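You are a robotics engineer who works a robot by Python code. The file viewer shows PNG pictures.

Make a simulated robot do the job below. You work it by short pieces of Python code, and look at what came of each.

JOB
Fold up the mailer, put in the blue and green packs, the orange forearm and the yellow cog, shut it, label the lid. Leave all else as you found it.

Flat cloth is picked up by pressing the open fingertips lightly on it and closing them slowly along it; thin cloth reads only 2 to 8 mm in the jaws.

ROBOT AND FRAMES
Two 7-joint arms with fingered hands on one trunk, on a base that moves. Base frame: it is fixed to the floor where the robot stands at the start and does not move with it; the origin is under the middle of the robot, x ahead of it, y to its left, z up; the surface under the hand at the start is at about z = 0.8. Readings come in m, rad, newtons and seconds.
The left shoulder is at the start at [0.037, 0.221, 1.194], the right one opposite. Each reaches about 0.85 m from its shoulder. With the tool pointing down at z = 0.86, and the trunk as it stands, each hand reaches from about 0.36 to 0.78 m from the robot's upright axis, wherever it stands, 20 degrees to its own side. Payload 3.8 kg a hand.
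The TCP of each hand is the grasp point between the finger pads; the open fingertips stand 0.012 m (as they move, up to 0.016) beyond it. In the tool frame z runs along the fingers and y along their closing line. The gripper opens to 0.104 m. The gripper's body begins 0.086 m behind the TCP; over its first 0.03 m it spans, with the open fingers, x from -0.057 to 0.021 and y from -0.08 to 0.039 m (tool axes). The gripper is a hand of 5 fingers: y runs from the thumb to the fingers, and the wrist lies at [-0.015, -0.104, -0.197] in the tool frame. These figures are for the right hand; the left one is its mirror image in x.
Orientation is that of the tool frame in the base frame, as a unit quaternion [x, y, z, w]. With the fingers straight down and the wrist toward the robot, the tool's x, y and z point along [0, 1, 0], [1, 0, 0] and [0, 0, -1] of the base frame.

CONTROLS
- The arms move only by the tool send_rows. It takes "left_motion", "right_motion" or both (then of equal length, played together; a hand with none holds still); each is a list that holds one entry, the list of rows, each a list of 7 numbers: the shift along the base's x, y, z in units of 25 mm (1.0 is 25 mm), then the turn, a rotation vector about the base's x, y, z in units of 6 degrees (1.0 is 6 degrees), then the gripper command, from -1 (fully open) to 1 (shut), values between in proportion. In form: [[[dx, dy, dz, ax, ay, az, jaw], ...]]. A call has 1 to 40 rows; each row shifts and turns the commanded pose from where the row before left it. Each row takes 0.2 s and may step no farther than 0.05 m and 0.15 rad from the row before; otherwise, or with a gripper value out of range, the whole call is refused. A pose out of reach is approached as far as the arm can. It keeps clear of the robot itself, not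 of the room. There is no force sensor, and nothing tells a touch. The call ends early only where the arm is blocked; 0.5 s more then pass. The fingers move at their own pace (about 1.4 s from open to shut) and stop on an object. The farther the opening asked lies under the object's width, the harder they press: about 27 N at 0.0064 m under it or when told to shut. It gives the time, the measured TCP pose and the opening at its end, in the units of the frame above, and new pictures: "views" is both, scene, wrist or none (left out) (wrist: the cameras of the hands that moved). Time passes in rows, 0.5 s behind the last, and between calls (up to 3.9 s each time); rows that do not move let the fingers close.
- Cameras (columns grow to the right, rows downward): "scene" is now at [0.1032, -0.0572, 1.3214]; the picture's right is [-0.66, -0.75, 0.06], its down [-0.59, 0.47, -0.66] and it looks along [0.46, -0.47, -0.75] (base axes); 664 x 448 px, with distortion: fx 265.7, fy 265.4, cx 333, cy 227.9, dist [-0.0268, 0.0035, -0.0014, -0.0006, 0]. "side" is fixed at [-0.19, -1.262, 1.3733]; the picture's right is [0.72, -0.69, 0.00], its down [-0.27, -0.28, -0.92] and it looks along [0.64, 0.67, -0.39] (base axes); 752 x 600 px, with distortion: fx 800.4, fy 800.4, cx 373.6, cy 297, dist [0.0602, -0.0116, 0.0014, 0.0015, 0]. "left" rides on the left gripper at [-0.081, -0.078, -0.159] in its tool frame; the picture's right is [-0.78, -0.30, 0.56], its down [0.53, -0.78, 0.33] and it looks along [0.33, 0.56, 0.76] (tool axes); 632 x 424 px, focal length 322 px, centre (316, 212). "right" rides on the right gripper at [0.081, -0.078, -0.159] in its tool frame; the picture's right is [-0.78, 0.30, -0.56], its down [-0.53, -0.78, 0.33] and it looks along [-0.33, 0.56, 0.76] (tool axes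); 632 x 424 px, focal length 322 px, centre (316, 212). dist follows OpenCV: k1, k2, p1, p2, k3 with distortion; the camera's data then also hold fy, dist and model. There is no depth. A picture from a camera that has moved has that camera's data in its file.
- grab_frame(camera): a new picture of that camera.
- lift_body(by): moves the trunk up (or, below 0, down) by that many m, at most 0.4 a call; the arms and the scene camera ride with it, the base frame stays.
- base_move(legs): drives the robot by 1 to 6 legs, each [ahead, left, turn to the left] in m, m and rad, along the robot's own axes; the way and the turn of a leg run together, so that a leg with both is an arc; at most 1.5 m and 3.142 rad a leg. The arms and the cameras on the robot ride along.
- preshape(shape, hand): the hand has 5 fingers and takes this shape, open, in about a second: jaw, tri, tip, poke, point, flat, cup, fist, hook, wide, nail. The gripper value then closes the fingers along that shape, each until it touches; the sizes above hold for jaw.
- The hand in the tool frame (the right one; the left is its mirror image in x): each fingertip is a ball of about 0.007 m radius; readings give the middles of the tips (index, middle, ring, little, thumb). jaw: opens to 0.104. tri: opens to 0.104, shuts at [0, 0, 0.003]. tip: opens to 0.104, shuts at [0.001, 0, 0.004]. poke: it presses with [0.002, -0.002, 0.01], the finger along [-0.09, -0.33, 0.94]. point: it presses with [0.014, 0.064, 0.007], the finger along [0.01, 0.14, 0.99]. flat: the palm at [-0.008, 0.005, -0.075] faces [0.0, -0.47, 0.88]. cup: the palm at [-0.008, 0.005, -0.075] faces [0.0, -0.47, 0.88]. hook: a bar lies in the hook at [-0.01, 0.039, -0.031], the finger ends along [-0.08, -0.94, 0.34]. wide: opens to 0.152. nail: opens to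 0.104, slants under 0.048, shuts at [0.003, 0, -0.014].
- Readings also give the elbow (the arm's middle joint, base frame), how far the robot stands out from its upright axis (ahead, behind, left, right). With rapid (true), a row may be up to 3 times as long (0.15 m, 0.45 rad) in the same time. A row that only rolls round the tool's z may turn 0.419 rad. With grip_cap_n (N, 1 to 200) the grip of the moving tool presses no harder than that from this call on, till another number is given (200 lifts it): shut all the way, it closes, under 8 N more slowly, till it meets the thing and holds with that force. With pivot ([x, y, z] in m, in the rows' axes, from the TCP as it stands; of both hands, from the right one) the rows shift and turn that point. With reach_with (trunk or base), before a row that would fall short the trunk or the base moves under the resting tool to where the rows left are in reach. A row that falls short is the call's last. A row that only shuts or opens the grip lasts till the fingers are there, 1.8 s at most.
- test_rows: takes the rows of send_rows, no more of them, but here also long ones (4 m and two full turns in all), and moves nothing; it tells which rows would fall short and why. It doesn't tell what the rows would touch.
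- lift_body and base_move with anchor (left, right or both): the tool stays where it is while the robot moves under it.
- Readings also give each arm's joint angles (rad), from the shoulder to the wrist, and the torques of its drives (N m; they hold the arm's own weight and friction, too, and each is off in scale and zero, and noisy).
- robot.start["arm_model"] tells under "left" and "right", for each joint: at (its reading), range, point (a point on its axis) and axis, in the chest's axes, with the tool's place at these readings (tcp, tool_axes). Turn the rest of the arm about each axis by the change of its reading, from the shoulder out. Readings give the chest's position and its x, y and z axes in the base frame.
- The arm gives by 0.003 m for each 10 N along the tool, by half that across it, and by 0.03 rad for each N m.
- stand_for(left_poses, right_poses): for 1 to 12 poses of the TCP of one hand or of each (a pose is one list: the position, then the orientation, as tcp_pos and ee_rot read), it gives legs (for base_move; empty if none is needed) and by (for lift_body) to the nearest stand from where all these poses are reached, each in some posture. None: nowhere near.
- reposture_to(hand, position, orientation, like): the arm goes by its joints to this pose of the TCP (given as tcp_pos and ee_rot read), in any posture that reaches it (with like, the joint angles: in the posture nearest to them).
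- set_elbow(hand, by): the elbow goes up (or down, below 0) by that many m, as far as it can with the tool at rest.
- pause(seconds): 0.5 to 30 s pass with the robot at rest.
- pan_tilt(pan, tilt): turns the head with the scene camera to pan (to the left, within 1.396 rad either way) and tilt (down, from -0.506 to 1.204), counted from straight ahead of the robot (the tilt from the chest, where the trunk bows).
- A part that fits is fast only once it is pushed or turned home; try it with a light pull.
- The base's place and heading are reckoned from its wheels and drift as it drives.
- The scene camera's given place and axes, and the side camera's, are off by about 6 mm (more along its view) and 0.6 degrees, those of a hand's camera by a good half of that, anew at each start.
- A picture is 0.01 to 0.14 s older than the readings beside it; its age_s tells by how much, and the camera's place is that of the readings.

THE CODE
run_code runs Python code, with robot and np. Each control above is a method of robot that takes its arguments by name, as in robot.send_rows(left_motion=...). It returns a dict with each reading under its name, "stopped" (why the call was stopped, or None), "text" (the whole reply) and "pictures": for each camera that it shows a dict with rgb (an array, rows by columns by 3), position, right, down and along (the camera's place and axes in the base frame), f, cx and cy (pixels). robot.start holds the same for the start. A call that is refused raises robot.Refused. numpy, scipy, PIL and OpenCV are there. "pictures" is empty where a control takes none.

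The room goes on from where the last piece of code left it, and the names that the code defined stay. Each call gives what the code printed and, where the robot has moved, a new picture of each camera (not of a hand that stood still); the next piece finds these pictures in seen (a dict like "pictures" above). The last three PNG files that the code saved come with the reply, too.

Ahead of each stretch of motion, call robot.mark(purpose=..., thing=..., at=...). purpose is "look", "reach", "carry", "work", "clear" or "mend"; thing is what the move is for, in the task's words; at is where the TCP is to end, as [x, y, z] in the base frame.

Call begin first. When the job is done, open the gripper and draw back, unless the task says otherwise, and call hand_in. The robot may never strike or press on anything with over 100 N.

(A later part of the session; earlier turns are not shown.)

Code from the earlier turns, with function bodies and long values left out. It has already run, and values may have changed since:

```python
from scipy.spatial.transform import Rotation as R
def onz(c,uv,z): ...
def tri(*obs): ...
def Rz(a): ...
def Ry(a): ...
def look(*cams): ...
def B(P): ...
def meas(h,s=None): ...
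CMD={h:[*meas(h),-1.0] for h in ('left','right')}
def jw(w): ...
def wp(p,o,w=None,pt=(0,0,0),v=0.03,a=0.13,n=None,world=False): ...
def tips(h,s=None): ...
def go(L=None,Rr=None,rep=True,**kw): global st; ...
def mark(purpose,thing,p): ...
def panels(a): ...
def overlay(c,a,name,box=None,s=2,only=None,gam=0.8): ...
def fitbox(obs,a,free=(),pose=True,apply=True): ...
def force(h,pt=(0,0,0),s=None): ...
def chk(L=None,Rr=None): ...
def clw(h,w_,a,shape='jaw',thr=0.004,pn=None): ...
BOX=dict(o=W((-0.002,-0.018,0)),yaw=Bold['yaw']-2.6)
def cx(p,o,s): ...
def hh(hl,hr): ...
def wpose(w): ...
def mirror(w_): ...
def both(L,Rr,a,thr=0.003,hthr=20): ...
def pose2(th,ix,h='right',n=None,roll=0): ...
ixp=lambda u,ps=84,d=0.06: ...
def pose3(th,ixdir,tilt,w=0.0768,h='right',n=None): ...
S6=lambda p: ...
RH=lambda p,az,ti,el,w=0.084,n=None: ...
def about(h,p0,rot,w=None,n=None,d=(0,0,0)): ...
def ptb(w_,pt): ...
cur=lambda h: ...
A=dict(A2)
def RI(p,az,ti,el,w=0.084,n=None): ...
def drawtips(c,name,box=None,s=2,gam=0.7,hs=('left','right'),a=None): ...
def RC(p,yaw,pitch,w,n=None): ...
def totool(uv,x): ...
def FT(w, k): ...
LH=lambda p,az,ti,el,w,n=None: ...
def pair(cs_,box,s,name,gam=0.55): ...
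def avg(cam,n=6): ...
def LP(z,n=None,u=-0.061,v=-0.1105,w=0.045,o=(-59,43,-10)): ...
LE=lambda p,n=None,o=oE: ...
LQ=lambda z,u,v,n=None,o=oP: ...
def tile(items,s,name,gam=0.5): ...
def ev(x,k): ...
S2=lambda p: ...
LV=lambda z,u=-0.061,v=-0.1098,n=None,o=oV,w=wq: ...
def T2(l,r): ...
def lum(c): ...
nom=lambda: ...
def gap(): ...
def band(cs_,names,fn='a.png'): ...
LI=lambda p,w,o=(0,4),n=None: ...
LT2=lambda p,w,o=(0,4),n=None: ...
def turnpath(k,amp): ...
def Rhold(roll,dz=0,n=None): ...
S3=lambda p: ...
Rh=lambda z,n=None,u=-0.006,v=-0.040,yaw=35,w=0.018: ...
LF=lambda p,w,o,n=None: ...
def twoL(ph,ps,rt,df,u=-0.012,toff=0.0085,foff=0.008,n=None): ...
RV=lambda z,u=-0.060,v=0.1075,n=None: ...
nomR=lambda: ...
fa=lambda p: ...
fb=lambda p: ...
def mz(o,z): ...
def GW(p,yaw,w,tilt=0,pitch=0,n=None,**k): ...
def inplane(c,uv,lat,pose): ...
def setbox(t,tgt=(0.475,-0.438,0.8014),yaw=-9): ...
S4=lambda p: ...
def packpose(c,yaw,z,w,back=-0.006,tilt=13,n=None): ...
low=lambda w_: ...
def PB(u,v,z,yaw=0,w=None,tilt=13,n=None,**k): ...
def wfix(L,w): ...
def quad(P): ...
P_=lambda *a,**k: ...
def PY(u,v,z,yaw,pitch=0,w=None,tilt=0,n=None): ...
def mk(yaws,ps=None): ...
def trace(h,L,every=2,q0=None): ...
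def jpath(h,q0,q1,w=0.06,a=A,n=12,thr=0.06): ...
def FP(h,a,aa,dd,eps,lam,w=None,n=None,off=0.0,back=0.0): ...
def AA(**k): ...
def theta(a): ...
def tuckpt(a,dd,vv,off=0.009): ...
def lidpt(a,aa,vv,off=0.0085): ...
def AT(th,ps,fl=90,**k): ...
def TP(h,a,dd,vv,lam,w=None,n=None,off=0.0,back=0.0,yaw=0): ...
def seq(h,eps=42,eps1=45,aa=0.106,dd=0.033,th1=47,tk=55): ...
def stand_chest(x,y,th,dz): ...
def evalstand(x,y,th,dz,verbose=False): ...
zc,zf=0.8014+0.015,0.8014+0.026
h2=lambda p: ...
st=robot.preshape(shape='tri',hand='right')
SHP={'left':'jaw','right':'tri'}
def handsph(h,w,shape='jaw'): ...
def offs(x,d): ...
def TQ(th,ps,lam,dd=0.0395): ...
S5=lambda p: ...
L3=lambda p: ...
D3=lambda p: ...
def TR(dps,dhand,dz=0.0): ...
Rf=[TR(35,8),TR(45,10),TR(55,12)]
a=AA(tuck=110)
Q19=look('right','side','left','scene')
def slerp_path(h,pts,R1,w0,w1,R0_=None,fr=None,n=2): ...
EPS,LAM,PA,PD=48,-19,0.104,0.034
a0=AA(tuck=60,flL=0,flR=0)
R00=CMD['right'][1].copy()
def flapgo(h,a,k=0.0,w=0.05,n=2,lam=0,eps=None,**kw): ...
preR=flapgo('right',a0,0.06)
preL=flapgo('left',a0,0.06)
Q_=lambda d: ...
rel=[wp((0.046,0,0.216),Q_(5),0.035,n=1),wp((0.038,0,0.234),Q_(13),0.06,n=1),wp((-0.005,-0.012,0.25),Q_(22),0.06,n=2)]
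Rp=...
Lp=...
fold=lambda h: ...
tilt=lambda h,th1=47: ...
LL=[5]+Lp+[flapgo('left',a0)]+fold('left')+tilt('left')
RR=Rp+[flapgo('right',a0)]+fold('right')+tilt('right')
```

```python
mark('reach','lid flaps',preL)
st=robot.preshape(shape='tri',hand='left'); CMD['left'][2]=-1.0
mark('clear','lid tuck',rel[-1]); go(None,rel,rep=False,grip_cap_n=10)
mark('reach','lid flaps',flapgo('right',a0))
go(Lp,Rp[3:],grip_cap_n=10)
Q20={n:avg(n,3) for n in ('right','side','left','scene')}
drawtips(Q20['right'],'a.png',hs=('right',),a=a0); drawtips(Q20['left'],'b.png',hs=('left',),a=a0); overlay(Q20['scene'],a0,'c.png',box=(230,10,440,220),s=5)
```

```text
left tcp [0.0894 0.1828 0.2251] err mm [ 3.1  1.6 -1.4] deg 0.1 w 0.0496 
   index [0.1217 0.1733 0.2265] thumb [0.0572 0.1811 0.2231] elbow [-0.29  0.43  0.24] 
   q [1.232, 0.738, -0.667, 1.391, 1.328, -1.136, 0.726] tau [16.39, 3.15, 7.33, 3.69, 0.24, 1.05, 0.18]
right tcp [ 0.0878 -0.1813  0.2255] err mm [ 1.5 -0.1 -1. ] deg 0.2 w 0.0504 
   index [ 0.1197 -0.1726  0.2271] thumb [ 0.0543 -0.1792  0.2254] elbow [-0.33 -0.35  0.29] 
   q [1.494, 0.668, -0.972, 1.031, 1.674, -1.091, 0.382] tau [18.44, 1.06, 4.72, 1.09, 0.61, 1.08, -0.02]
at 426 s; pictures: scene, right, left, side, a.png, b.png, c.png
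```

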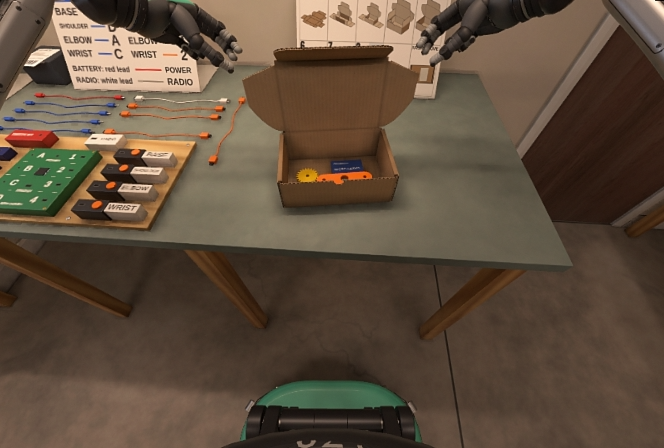

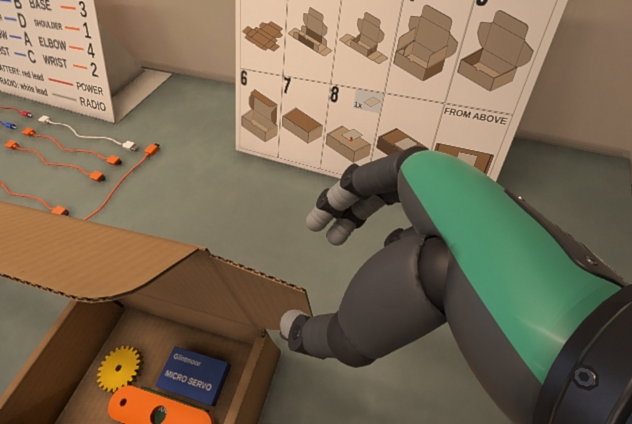

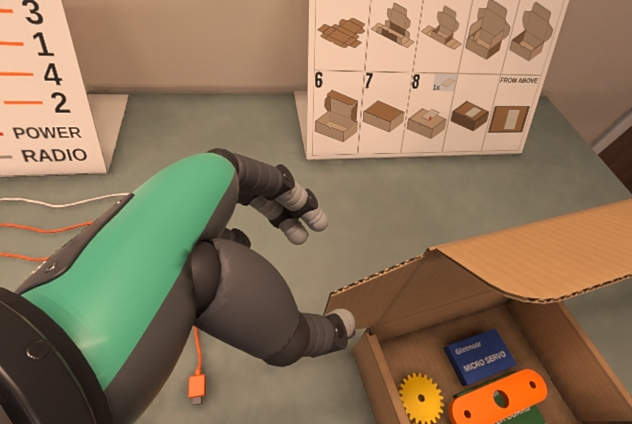

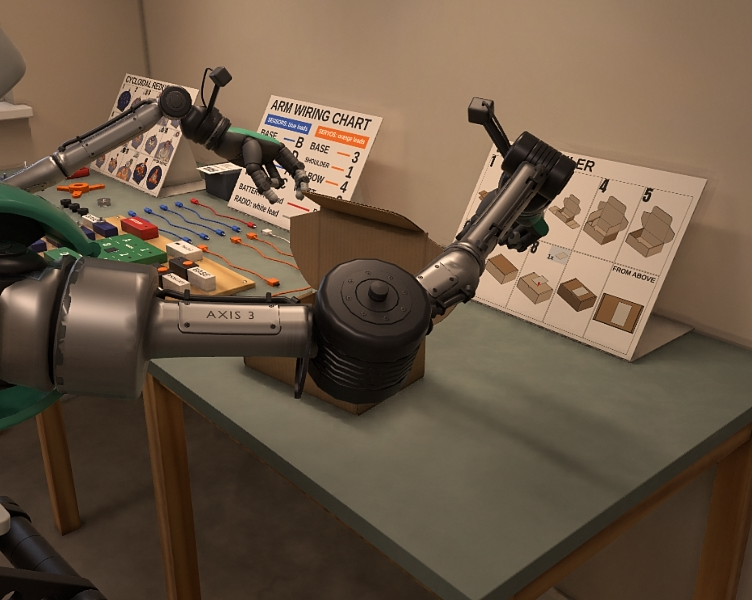

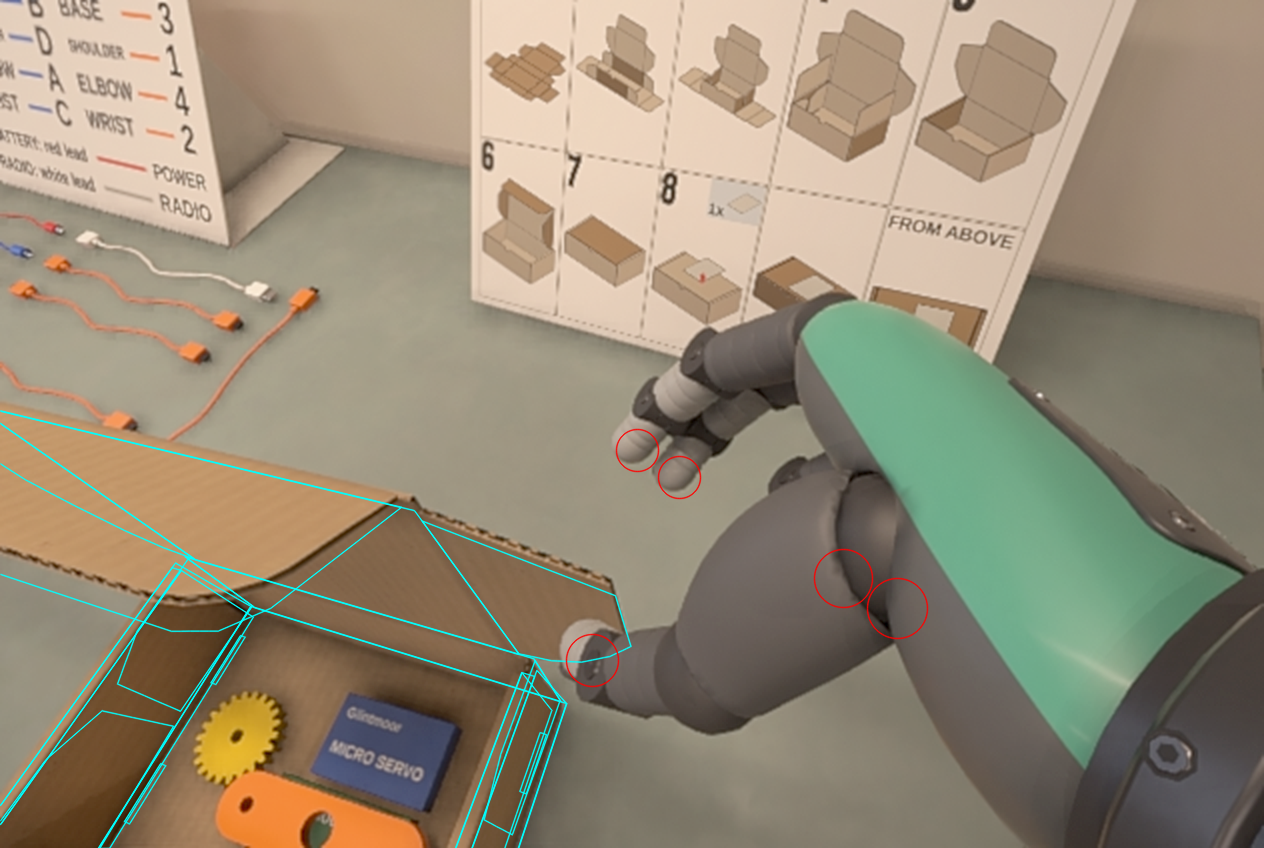

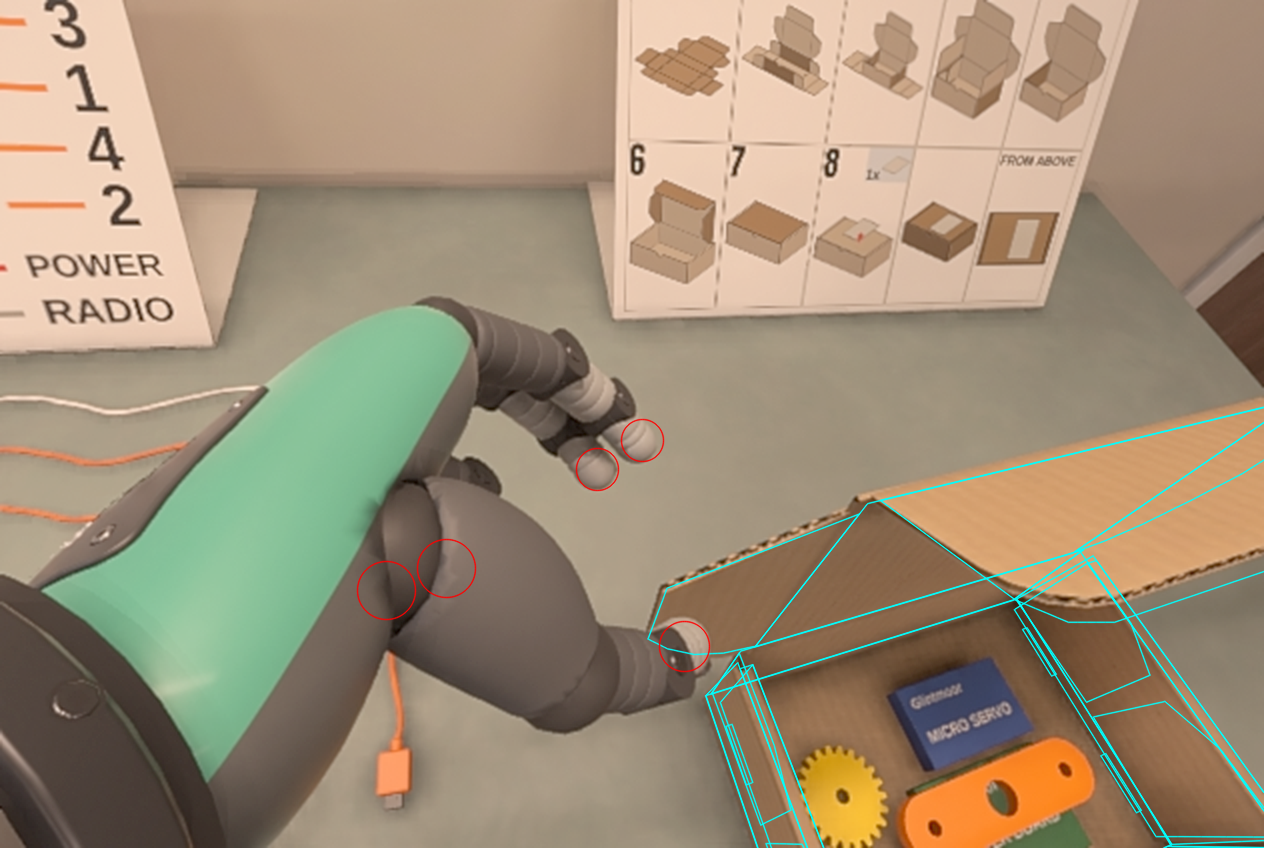

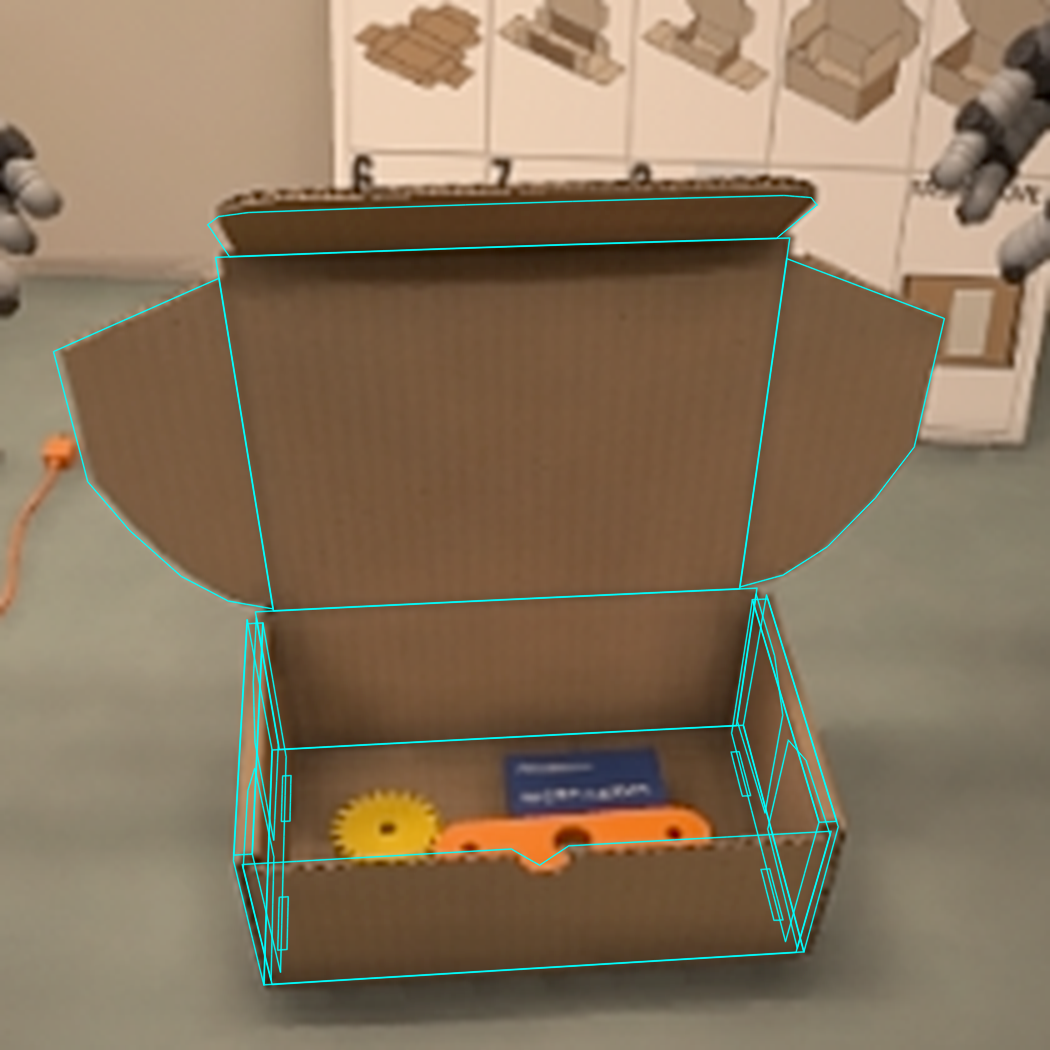

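```python
r_,l_,s_=Q20['right'],Q20['left'],Q20['scene']; S5=lambda p:cx(p,(230,10),5)
obs=[(r_,h2((612,581)),'flR',.265,-.171),(r_,h2((418,507)),'lid',.288,-.105),(r_,h2((397,499)),'tuck',.293,-.1),(r_,h2((190,599)),'tuck',.359,-.094),(r_,h2((529,659)),'B',.149,-.113),
(l_,h2((664,586)),'flL',.265,.171),(l_,h2((852,512)),'lid',.288,.105),(l_,h2((872,499)),'tuck',.293,.1),(l_,h2((1082,601)),'tuck',.359,.094),(l_,h2((740,655)),'B',.149,.113),
(s_,S5((267,983)),'base',-.074,.1165),(s_,S5((808,950)),'base',-.074,-.1165),(s_,S5((61,346)),'flL',.265,.171),(s_,S5((945,316)),'flR',.265,-.171)]
a=AA(tuck=56,flL=0,flR=0); fitbox(obs,a,('lid','tuck'),apply=False)
print(B(tri((r_,h2((397,499))),(s_,S5((779,237))))[0]),B(tri((l_,h2((872,499))),(s_,S5((232,255))))[0]), panels(a)['tuck'][[0,-1]])
```

```text
shift [-0.0004  0.0016] turn 0.45 {'lid': np.float64(0.7), 'tuck': np.float64(53.5)} res [3.1 3.2 1.6 6.6 1.5 2.2 2.  2.  3.7 1.5 1.5 1.4 3.2 1.7]
[ 0.0862 -0.1     0.2211] [0.0878 0.1    0.2182] [[ 0.0855 -0.1     0.2197]
 [ 0.0855  0.1     0.2197]]
at 426 s; pictures: none, as the robot has not moved
```

```python
BOX['o']=BOX['o']+Rz(BOX['yaw'])@np.array([0,0.001,0]); BOX['yaw']+=0.3; A['lid']=0.6; A['tuck']=54
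EPS=50; a0=AA(flL=0,flR=0)
gL=offs(flapgo('left',a0,0,0.04,n=3),(-0.001,0,0)); gR=offs(flapgo('right',a0,0,0.04,n=3),(-0.0005,0,0))
both([gL],[gR],a0,thr=0.008)
mark('reach','lid flaps',gR)
go([gL,dict(gL,j=1.0,n=1)],[gR,dict(gR,j=1.0,n=1)],grip_cap_n=10); print(st['left_fingertips'],st['right_fingertips'])
Q21=look('right','left','scene')
drawtips(Q21['right'],'a.png',hs=('right',),a=a0); drawtips(Q21['left'],'b.png',hs=('left',),a=a0); overlay(Q21['scene'],a0,'c.png',box=(230,10,440,220),s=5)
for h in ('left','right'):
    P,Rm=meas(h); T=panels(a0)['Tfl'+h[0].upper()]; print(h,(np.linalg.inv(T)@np.r_[B(P+Rm@np.array([0,-0.0005,0.003])),1])[:3]-[0.149,0.105*(1 if h=='left' else -1),0.001])
```

```text
2  L {'flL:ring': 8} R {}
left tcp [0.0857 0.1432 0.1805] err mm [ 1.7  2.3 -1.5] deg 0.4 w 0.0 
   index [0.0897 0.1327 0.1821] thumb [0.076  0.1413 0.1791] elbow [-0.29  0.43  0.22] 
   q [1.203, 0.71, -0.763, 1.443, 1.236, -1.059, 0.826] tau [15.83, 3.82, 7.64, 3.46, -0.05, 0.87, 0.13]
right tcp [ 0.0864 -0.1415  0.1807] err mm [ 1.9 -0.6 -1.3] deg 0.3 w 0.0008 
   index [ 0.0928 -0.1324  0.1836] thumb [ 0.0774 -0.1393  0.1786] elbow [-0.33 -0.34  0.27] 
   q [1.456, 0.654, -1.063, 1.126, 1.623, -0.988, 0.469] tau [18.44, 3.14, 5.41, 0.88, 0.12, 1.03, 0.05]
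[[-0.0092, 0.0039, 0.0054], [0.0089, 0.0045, 0.0029], [0.0249, -0.006, -0.0636], [0.0362, -0.0068, -0.0701], [-0.0002, -0.0096, 0.0027]] [[0.0091, 0.0063, 0.0034], [-0.0087, 0.0057, 0.0047], [-0.0246, -0.0057, -0.0635], [-0.0356, -0.007, -0.0694], [0.0, -0.0088, 0.0034]]
left [ 0.1026  0.0363 -0.0008]
right [ 0.1028 -0.0346 -0.0014]
at 430 s; pictures: scene, right, left, side, a.png, b.png, c.png
```

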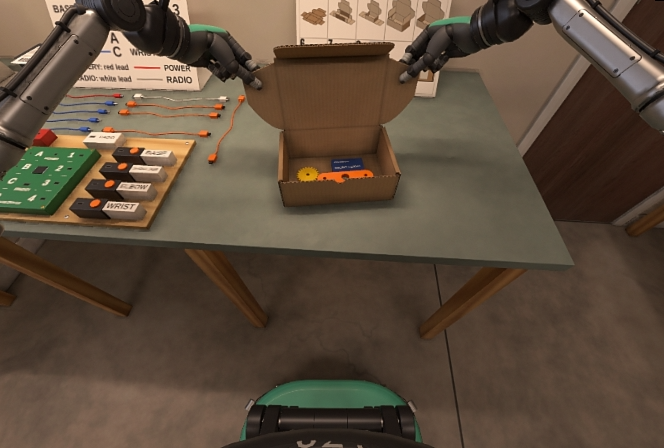

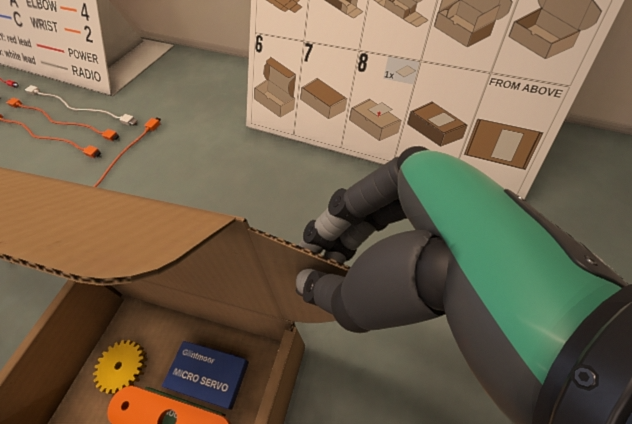

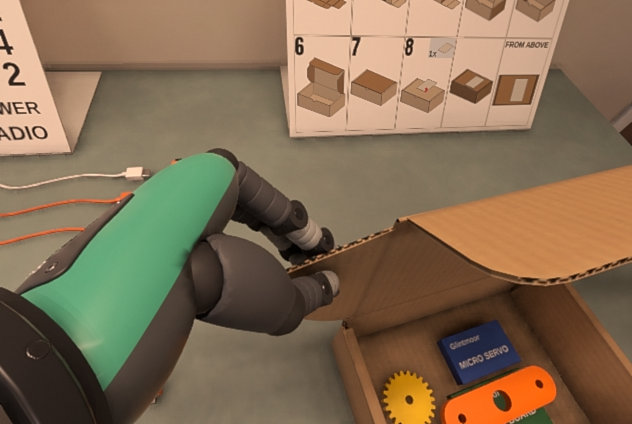

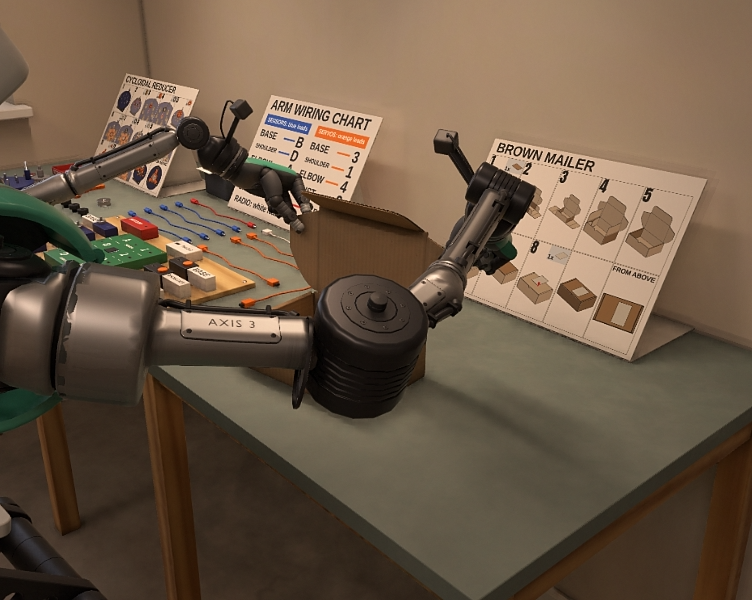

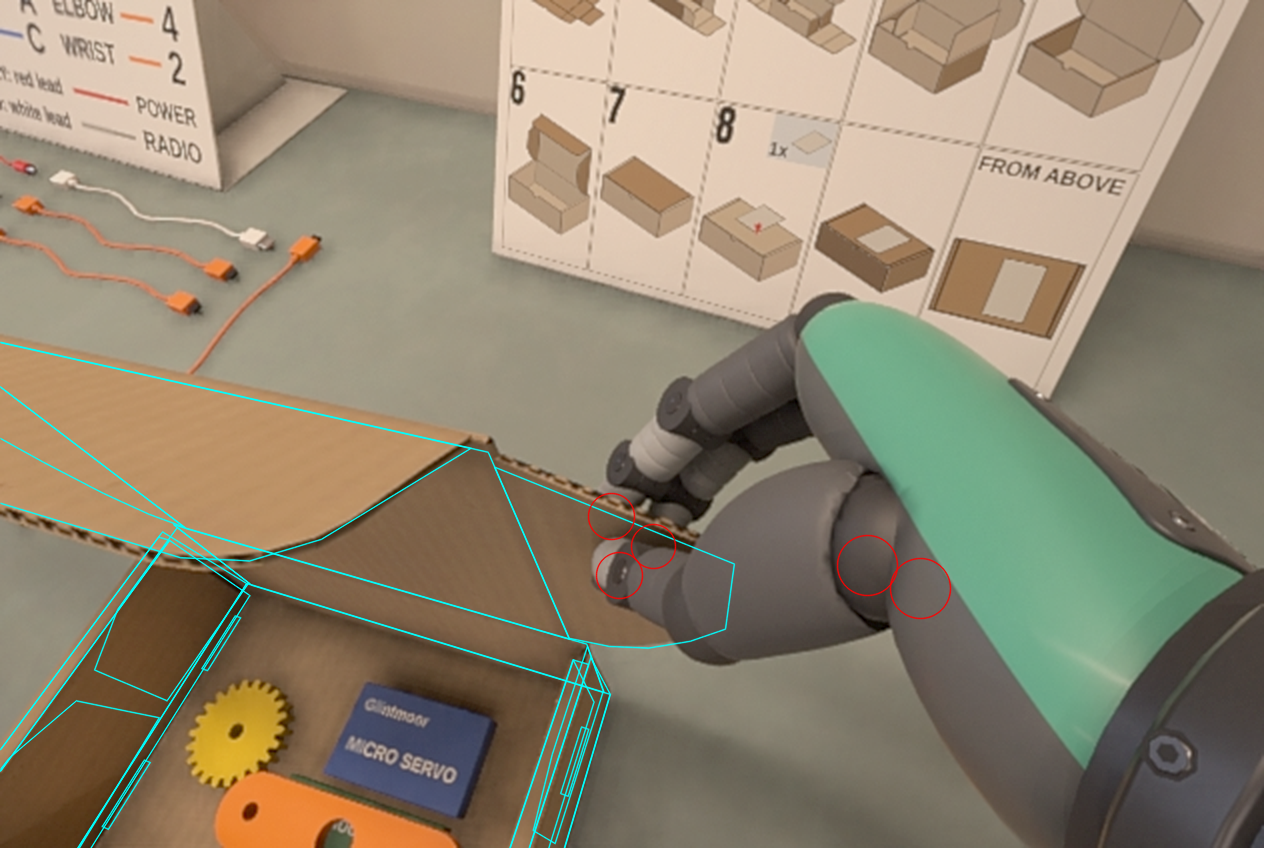

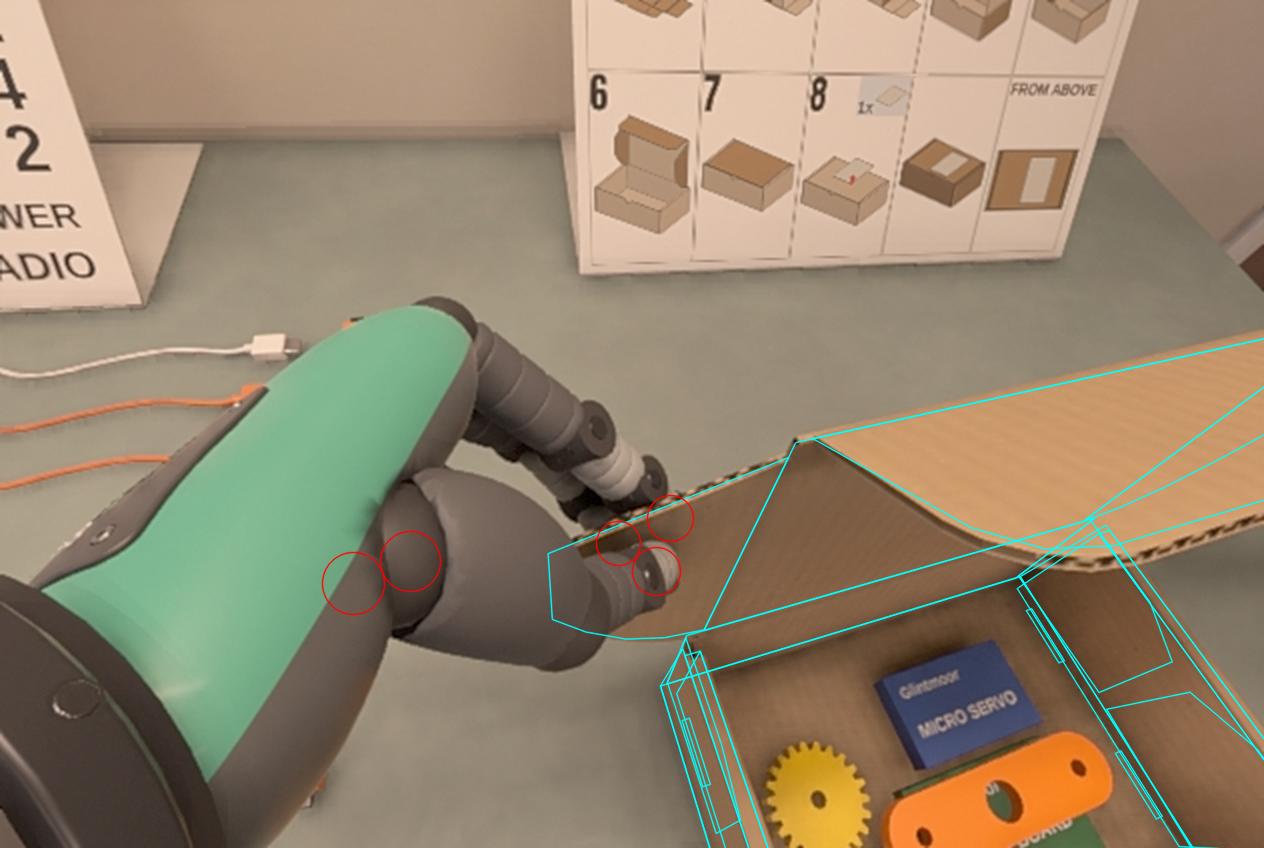

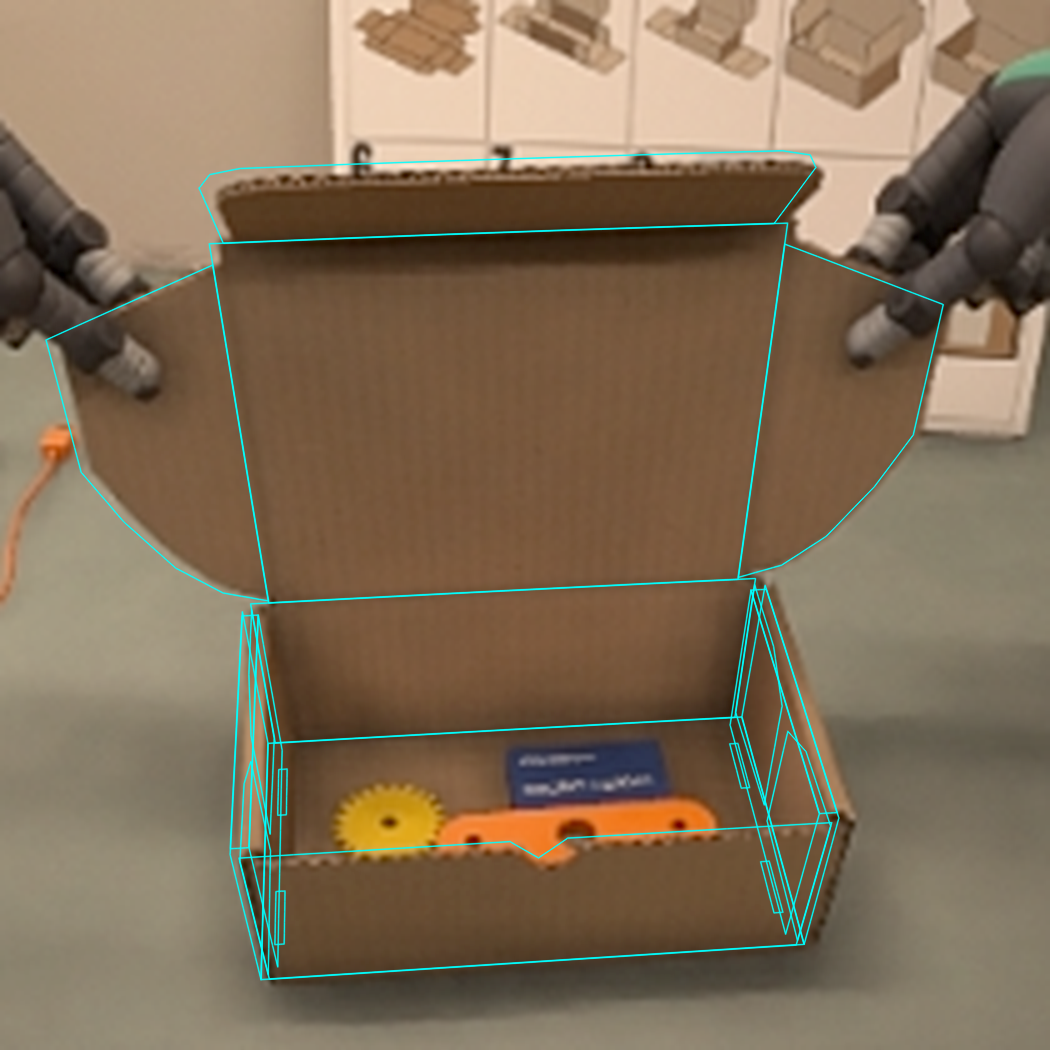

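```python
PD=0.035; A['tuck']=56
f1=lambda h:[flapgo(h,AA(flL=p,flR=p),0,0.0,n=1) for p in (8,16,24,32,40,48,56,64)]
f2=lambda h:[flapgo(h,AA(flL=p,flR=p),0,0.0,n=1,lam=l) for p,l in ((73,-6),(82,-12),(90,-18),(97,-23))]
if chk(f1('left')+f2('left'),f1('right')+f2('right')):
    mark('work','lid flaps',f2('right')[-1])
    go(f1('left'),f1('right')); print(force('left'),force('right'))
a=AA(flL=64,flR=64)
Q22=look('right','left','scene')
drawtips(Q22['right'],'a.png',hs=('right',),a=a); drawtips(Q22['left'],'b.png',hs=('left',),a=a); overlay(Q22['scene'],a,'c.png',box=(230,10,440,220),s=5)
```

```text
12 rows: ok
left tcp [0.0523 0.1248 0.1835] err mm [ 0.7  3.1 -0.3] deg 0.8 w 0.0 
   index [0.0629 0.1244 0.1862] thumb [0.0491 0.1179 0.1819] elbow [-0.26  0.36  0.21] 
   q [1.243, 0.468, -0.974, 1.742, 0.257, -1.827, 2.192] tau [16.24, -2.17, 6.41, 3.75, -0.43, 0.94, 0.22]
right tcp [ 0.0514 -0.1248  0.1834] err mm [-0.2 -3.2 -0.4] deg 0.4 w 0.0012 
   index [ 0.062  -0.1276  0.1857] thumb [ 0.049  -0.1184  0.1802] elbow [-0.32 -0.33  0.28] 
   q [1.501, 0.621, -1.271, 1.705, 0.557, -1.548, 2.231] tau [16.19, -2.23, 5.05, 0.77, -0.35, 0.98, 0.01]
(array([0.4, 3.5, 0.1]), array([ 0.35, -0.47,  0.54, -0.63,  0.13, -0.05,  0.07])) (array([-1.7, -4. ,  3.6]), array([ 2.02, -0.86, -1.62, -0.46,  0.01, -0.09,  0.03]))
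at 432 s; pictures: scene, right, left, side, a.png, b.png, c.png
```

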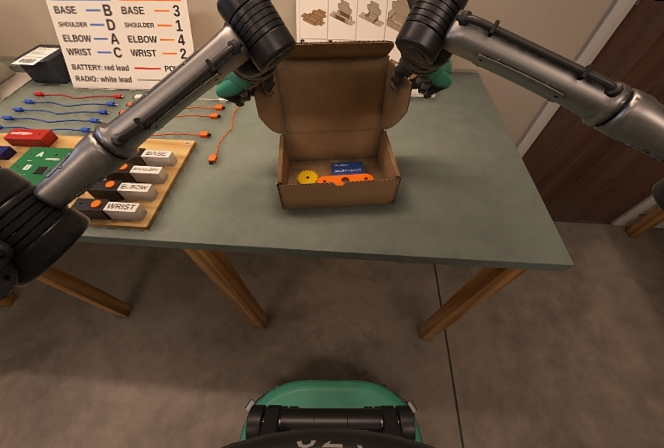

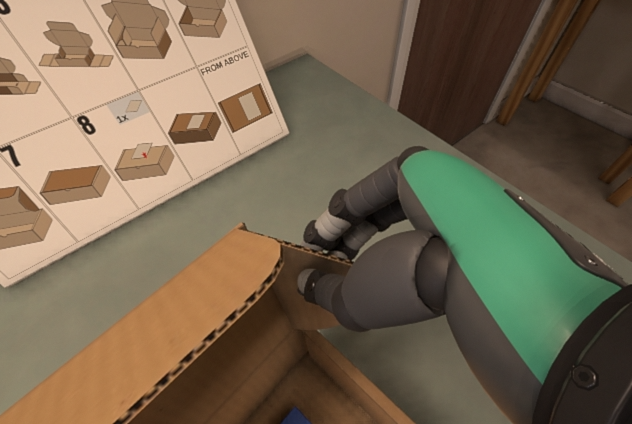

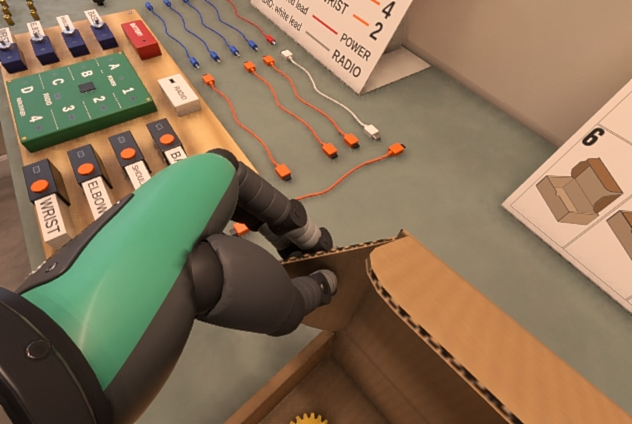

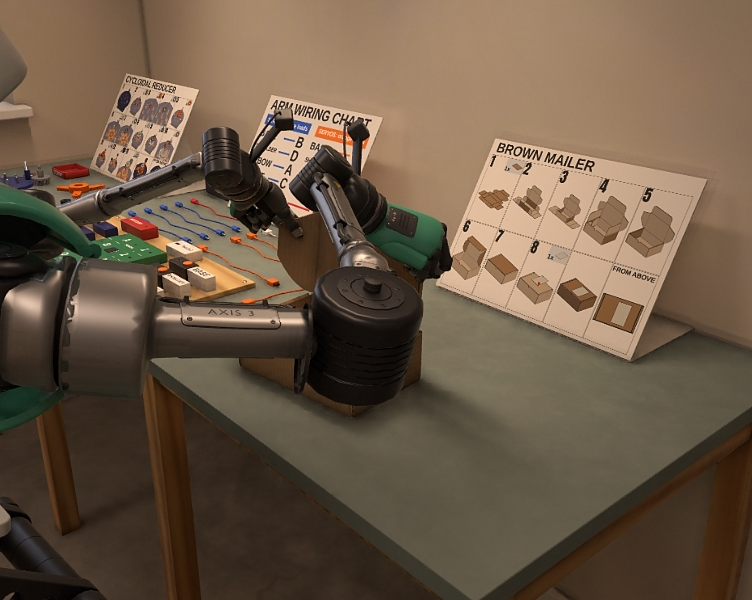

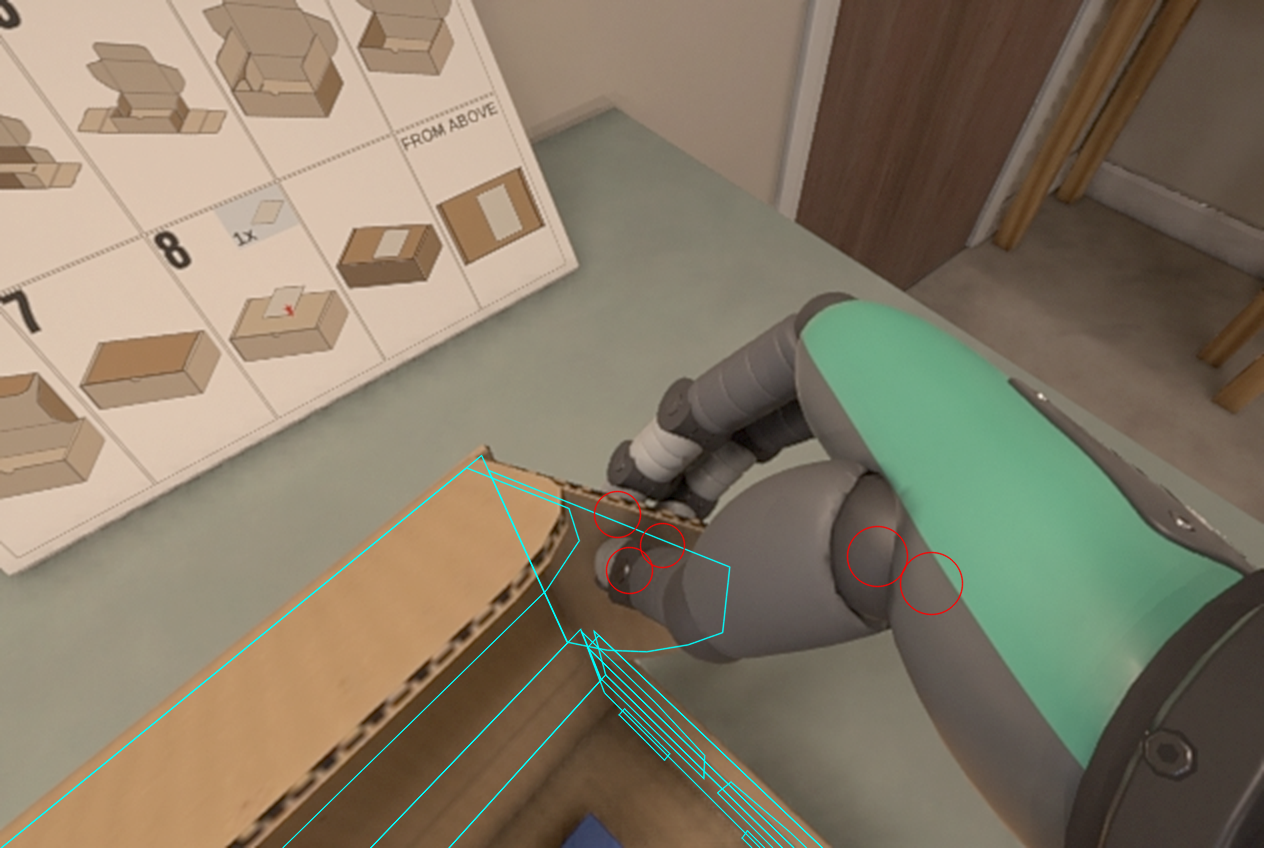

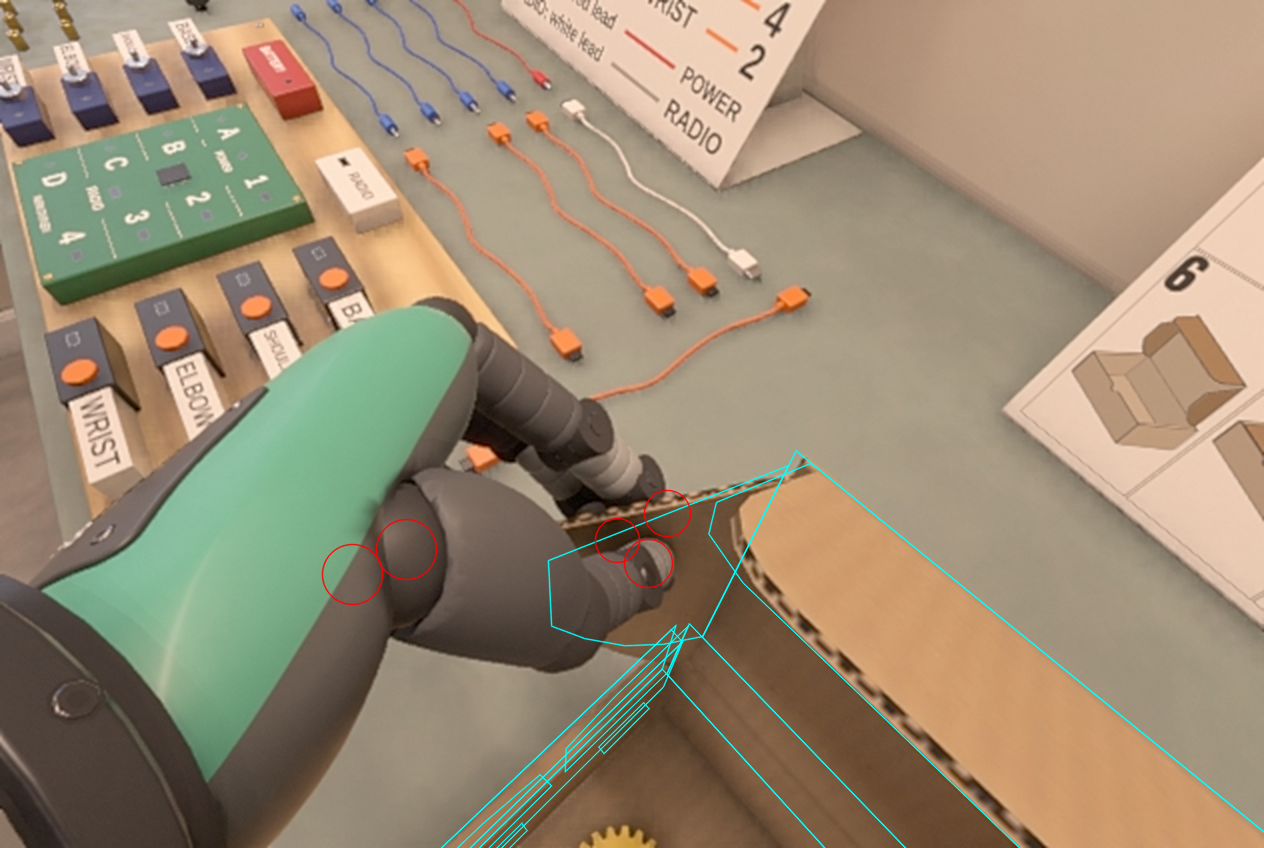

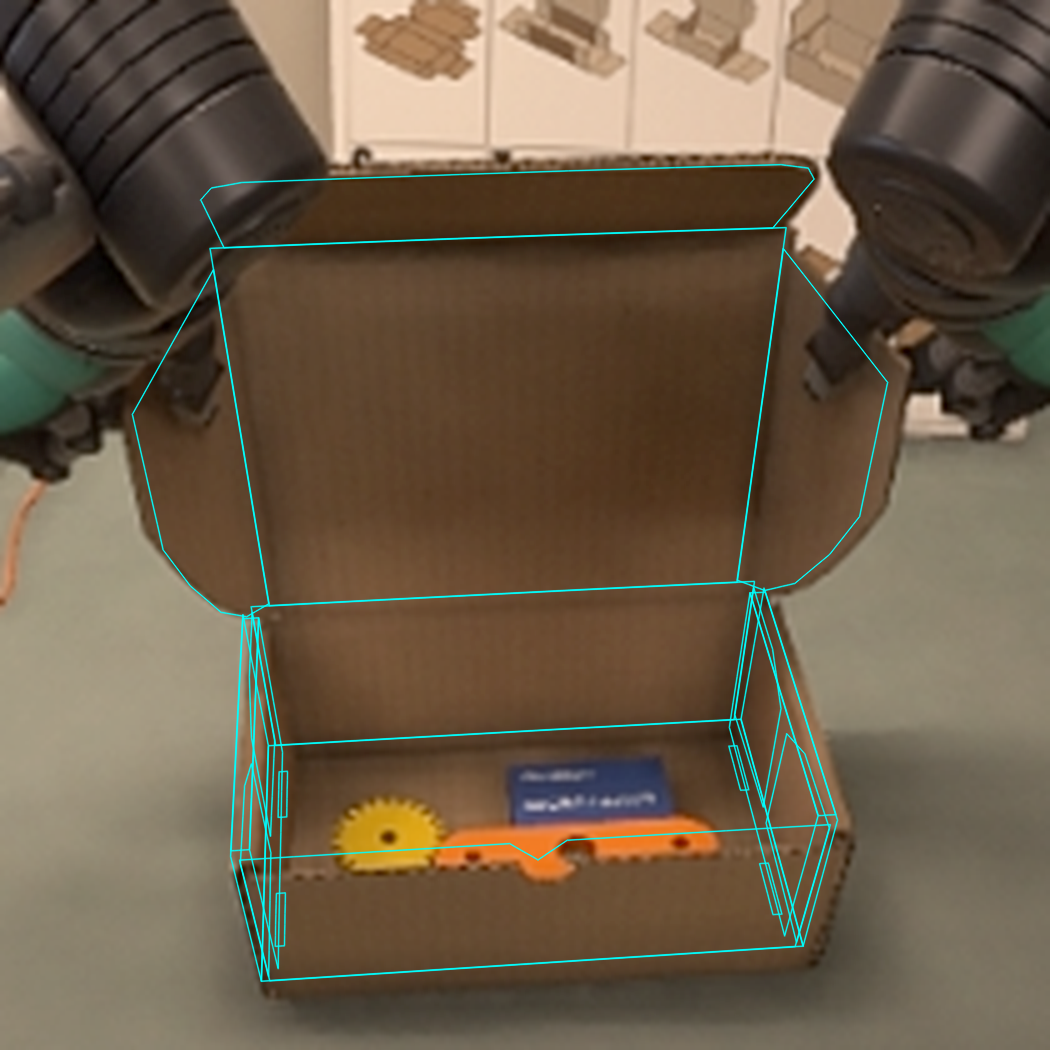

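```python
Q22={n:avg(n,3) for n in ('right','left','scene')}
r_,l_,s_=Q22['right'],Q22['left'],Q22['scene']
# scene offset against the hand cameras, from the last state
o1=[B(onz(Q21['scene'],S5(p),0.8024)) for p in [(270,978),(817,943)]]; o2=[B(onz(s_,S5(p),0.8024)) for p in [(272,998),(818,968)]]
print(np.array(o1).round(4),np.array(o2).round(4))
print('cog',B(onz(Q21['left'],h2((819,799)),zc)).round(4),B(onz(Q21['scene'],S5((389,822)),zc)).round(4),B(onz(s_,S5((388,837)),zc)).round(4))
print('hole',B(onz(Q21['scene'],S5((679,825)),zf)).round(4),B(onz(s_,S5((681,842)),zf)).round(4))
print('lid corners',B(tri((r_,h2((487,449))),(s_,S5((790,229))))[0]).round(4), panels(a)['lid'][1:3].round(4), B(onz(l_,h2((806,457)),0.8014+0.2205)).round(4),B(onz(r_,h2((487,449)),0.8014+0.2205)).round(4))
print('before',B(onz(Q21['left'],h2((797,439)),0.8014+0.2205)).round(4),B(onz(Q21['right'],h2((490,439)),0.8014+0.2205)).round(4))
print(tips('left')[[0,1,4]],tips('right')[[0,1,4]])
```

```text
[[-0.0737  0.1125  0.001 ]
 [-0.074  -0.1224  0.001 ]] [[-0.0837  0.1117  0.001 ]
 [-0.087  -0.1205  0.001 ]]
cog [0.0031 0.0621 0.015 ] [0.0004 0.0588 0.015 ] [-0.0076  0.0595  0.015 ]
hole [-0.0233 -0.0674  0.026 ] [-0.0324 -0.0672  0.026 ]
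lid corners [ 0.0876 -0.1073  0.2185] [[ 0.0865 -0.105   0.2196]
 [ 0.0865  0.105   0.2196]] [0.0863 0.1017 0.2205] [ 0.0862 -0.107   0.2205]
before [0.0868 0.1047 0.2205] [ 0.0898 -0.1044  0.2205]
[[0.0629 0.1244 0.1862]
 [0.0495 0.1316 0.1746]
 [0.0491 0.1179 0.1819]] [[ 0.062  -0.1276  0.1857]
 [ 0.0486 -0.1328  0.1751]
 [ 0.049  -0.1184  0.1802]]
at 432 s; pictures: none, as the robot has not moved
```

```python
BOX['o']=BOX['o']+Rz(BOX['yaw'])@np.array([-0.009,-0.0018,0]); A['lid']=-2.4; print(theta(A))
def fl2(h,th,p,lam,inn,n=1,eps=None,dn=0.0):
    a=AT(th,56,p); x=flapgo(h,a,0,0.0,n=n,lam=lam,eps=eps); ea=panels(a)['Tlid'][:3,0]
    return offs(x,np.array([0,-inn if h=='left' else inn,0])-dn*ea)
f2=lambda h:[fl2(h,th,p,l,i) for th,p,l,i in ((95,66,-1,0.002),(93.5,76,-8,0.003),(92,86,-16,0.0035),(90,96,-23,0.0035))]
print([hh(wpose(l),wpose(r)) for l,r in zip(f2('left'),f2('right'))])
if chk(f2('left'),f2('right')):
    go(f2('left'),f2('right'),grip_cap_n=6); print(force('left'),force('right'))
a=AT(90,56,96)
Q23={n:avg(n,3) for n in ('right','left','scene')}
drawtips(Q23['right'],'a.png',hs=('right',),a=a); drawtips(Q23['left'],'b.png',hs=('left',),a=a); overlay(Q23['scene'],a,'c.png',box=(230,10,440,220),s=5)
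```

```text
96.06520390336652
[(83, 'wrist', 'wrist'), (64, 'wrist', 'wrist'), (57, 'wrist', 'wrist'), (45, 'wrist', 'wrist')]
4 rows: ok
left tcp [0.0434 0.1053 0.1816] err mm [ 1.3  6.  -0.2] deg 0.9 w 0.0 
   index [0.0534 0.1074 0.1826] thumb [0.0447 0.0955 0.183 ] elbow [-0.26  0.32  0.19] 
   q [1.169, 0.325, -0.864, 1.719, 0.215, -1.983, 2.534] tau [15.67, -3.35, 5.3, 4.43, 0.04, 1.09, 0.11]
right tcp [ 0.0438 -0.1041  0.1822] err mm [ 1.6 -4.8  0.4] deg 0.6 w 0.0021 
   index [ 0.0531 -0.11    0.183 ] thumb [ 0.0461 -0.0954  0.1837] elbow [-0.3  -0.32  0.26] 
   q [1.435, 0.552, -1.173, 1.719, 0.602, -1.71, 2.613] tau [17.23, -3.73, 5.3, 1.91, 0.07, 1.53, -0.01]
(array([0.4, 5. , 0.6]), array([ 0.19, -0.25,  0.87, -0.48,  0.16, -0.02,  0.08])) (array([-1. , -7. ,  1.9]), array([ 2.24, -0.52, -1.43, -0.78,  0.14, -0.05,  0.13]))
at 433 s; pictures: scene, right, left, side, a.png, b.png, c.png
```

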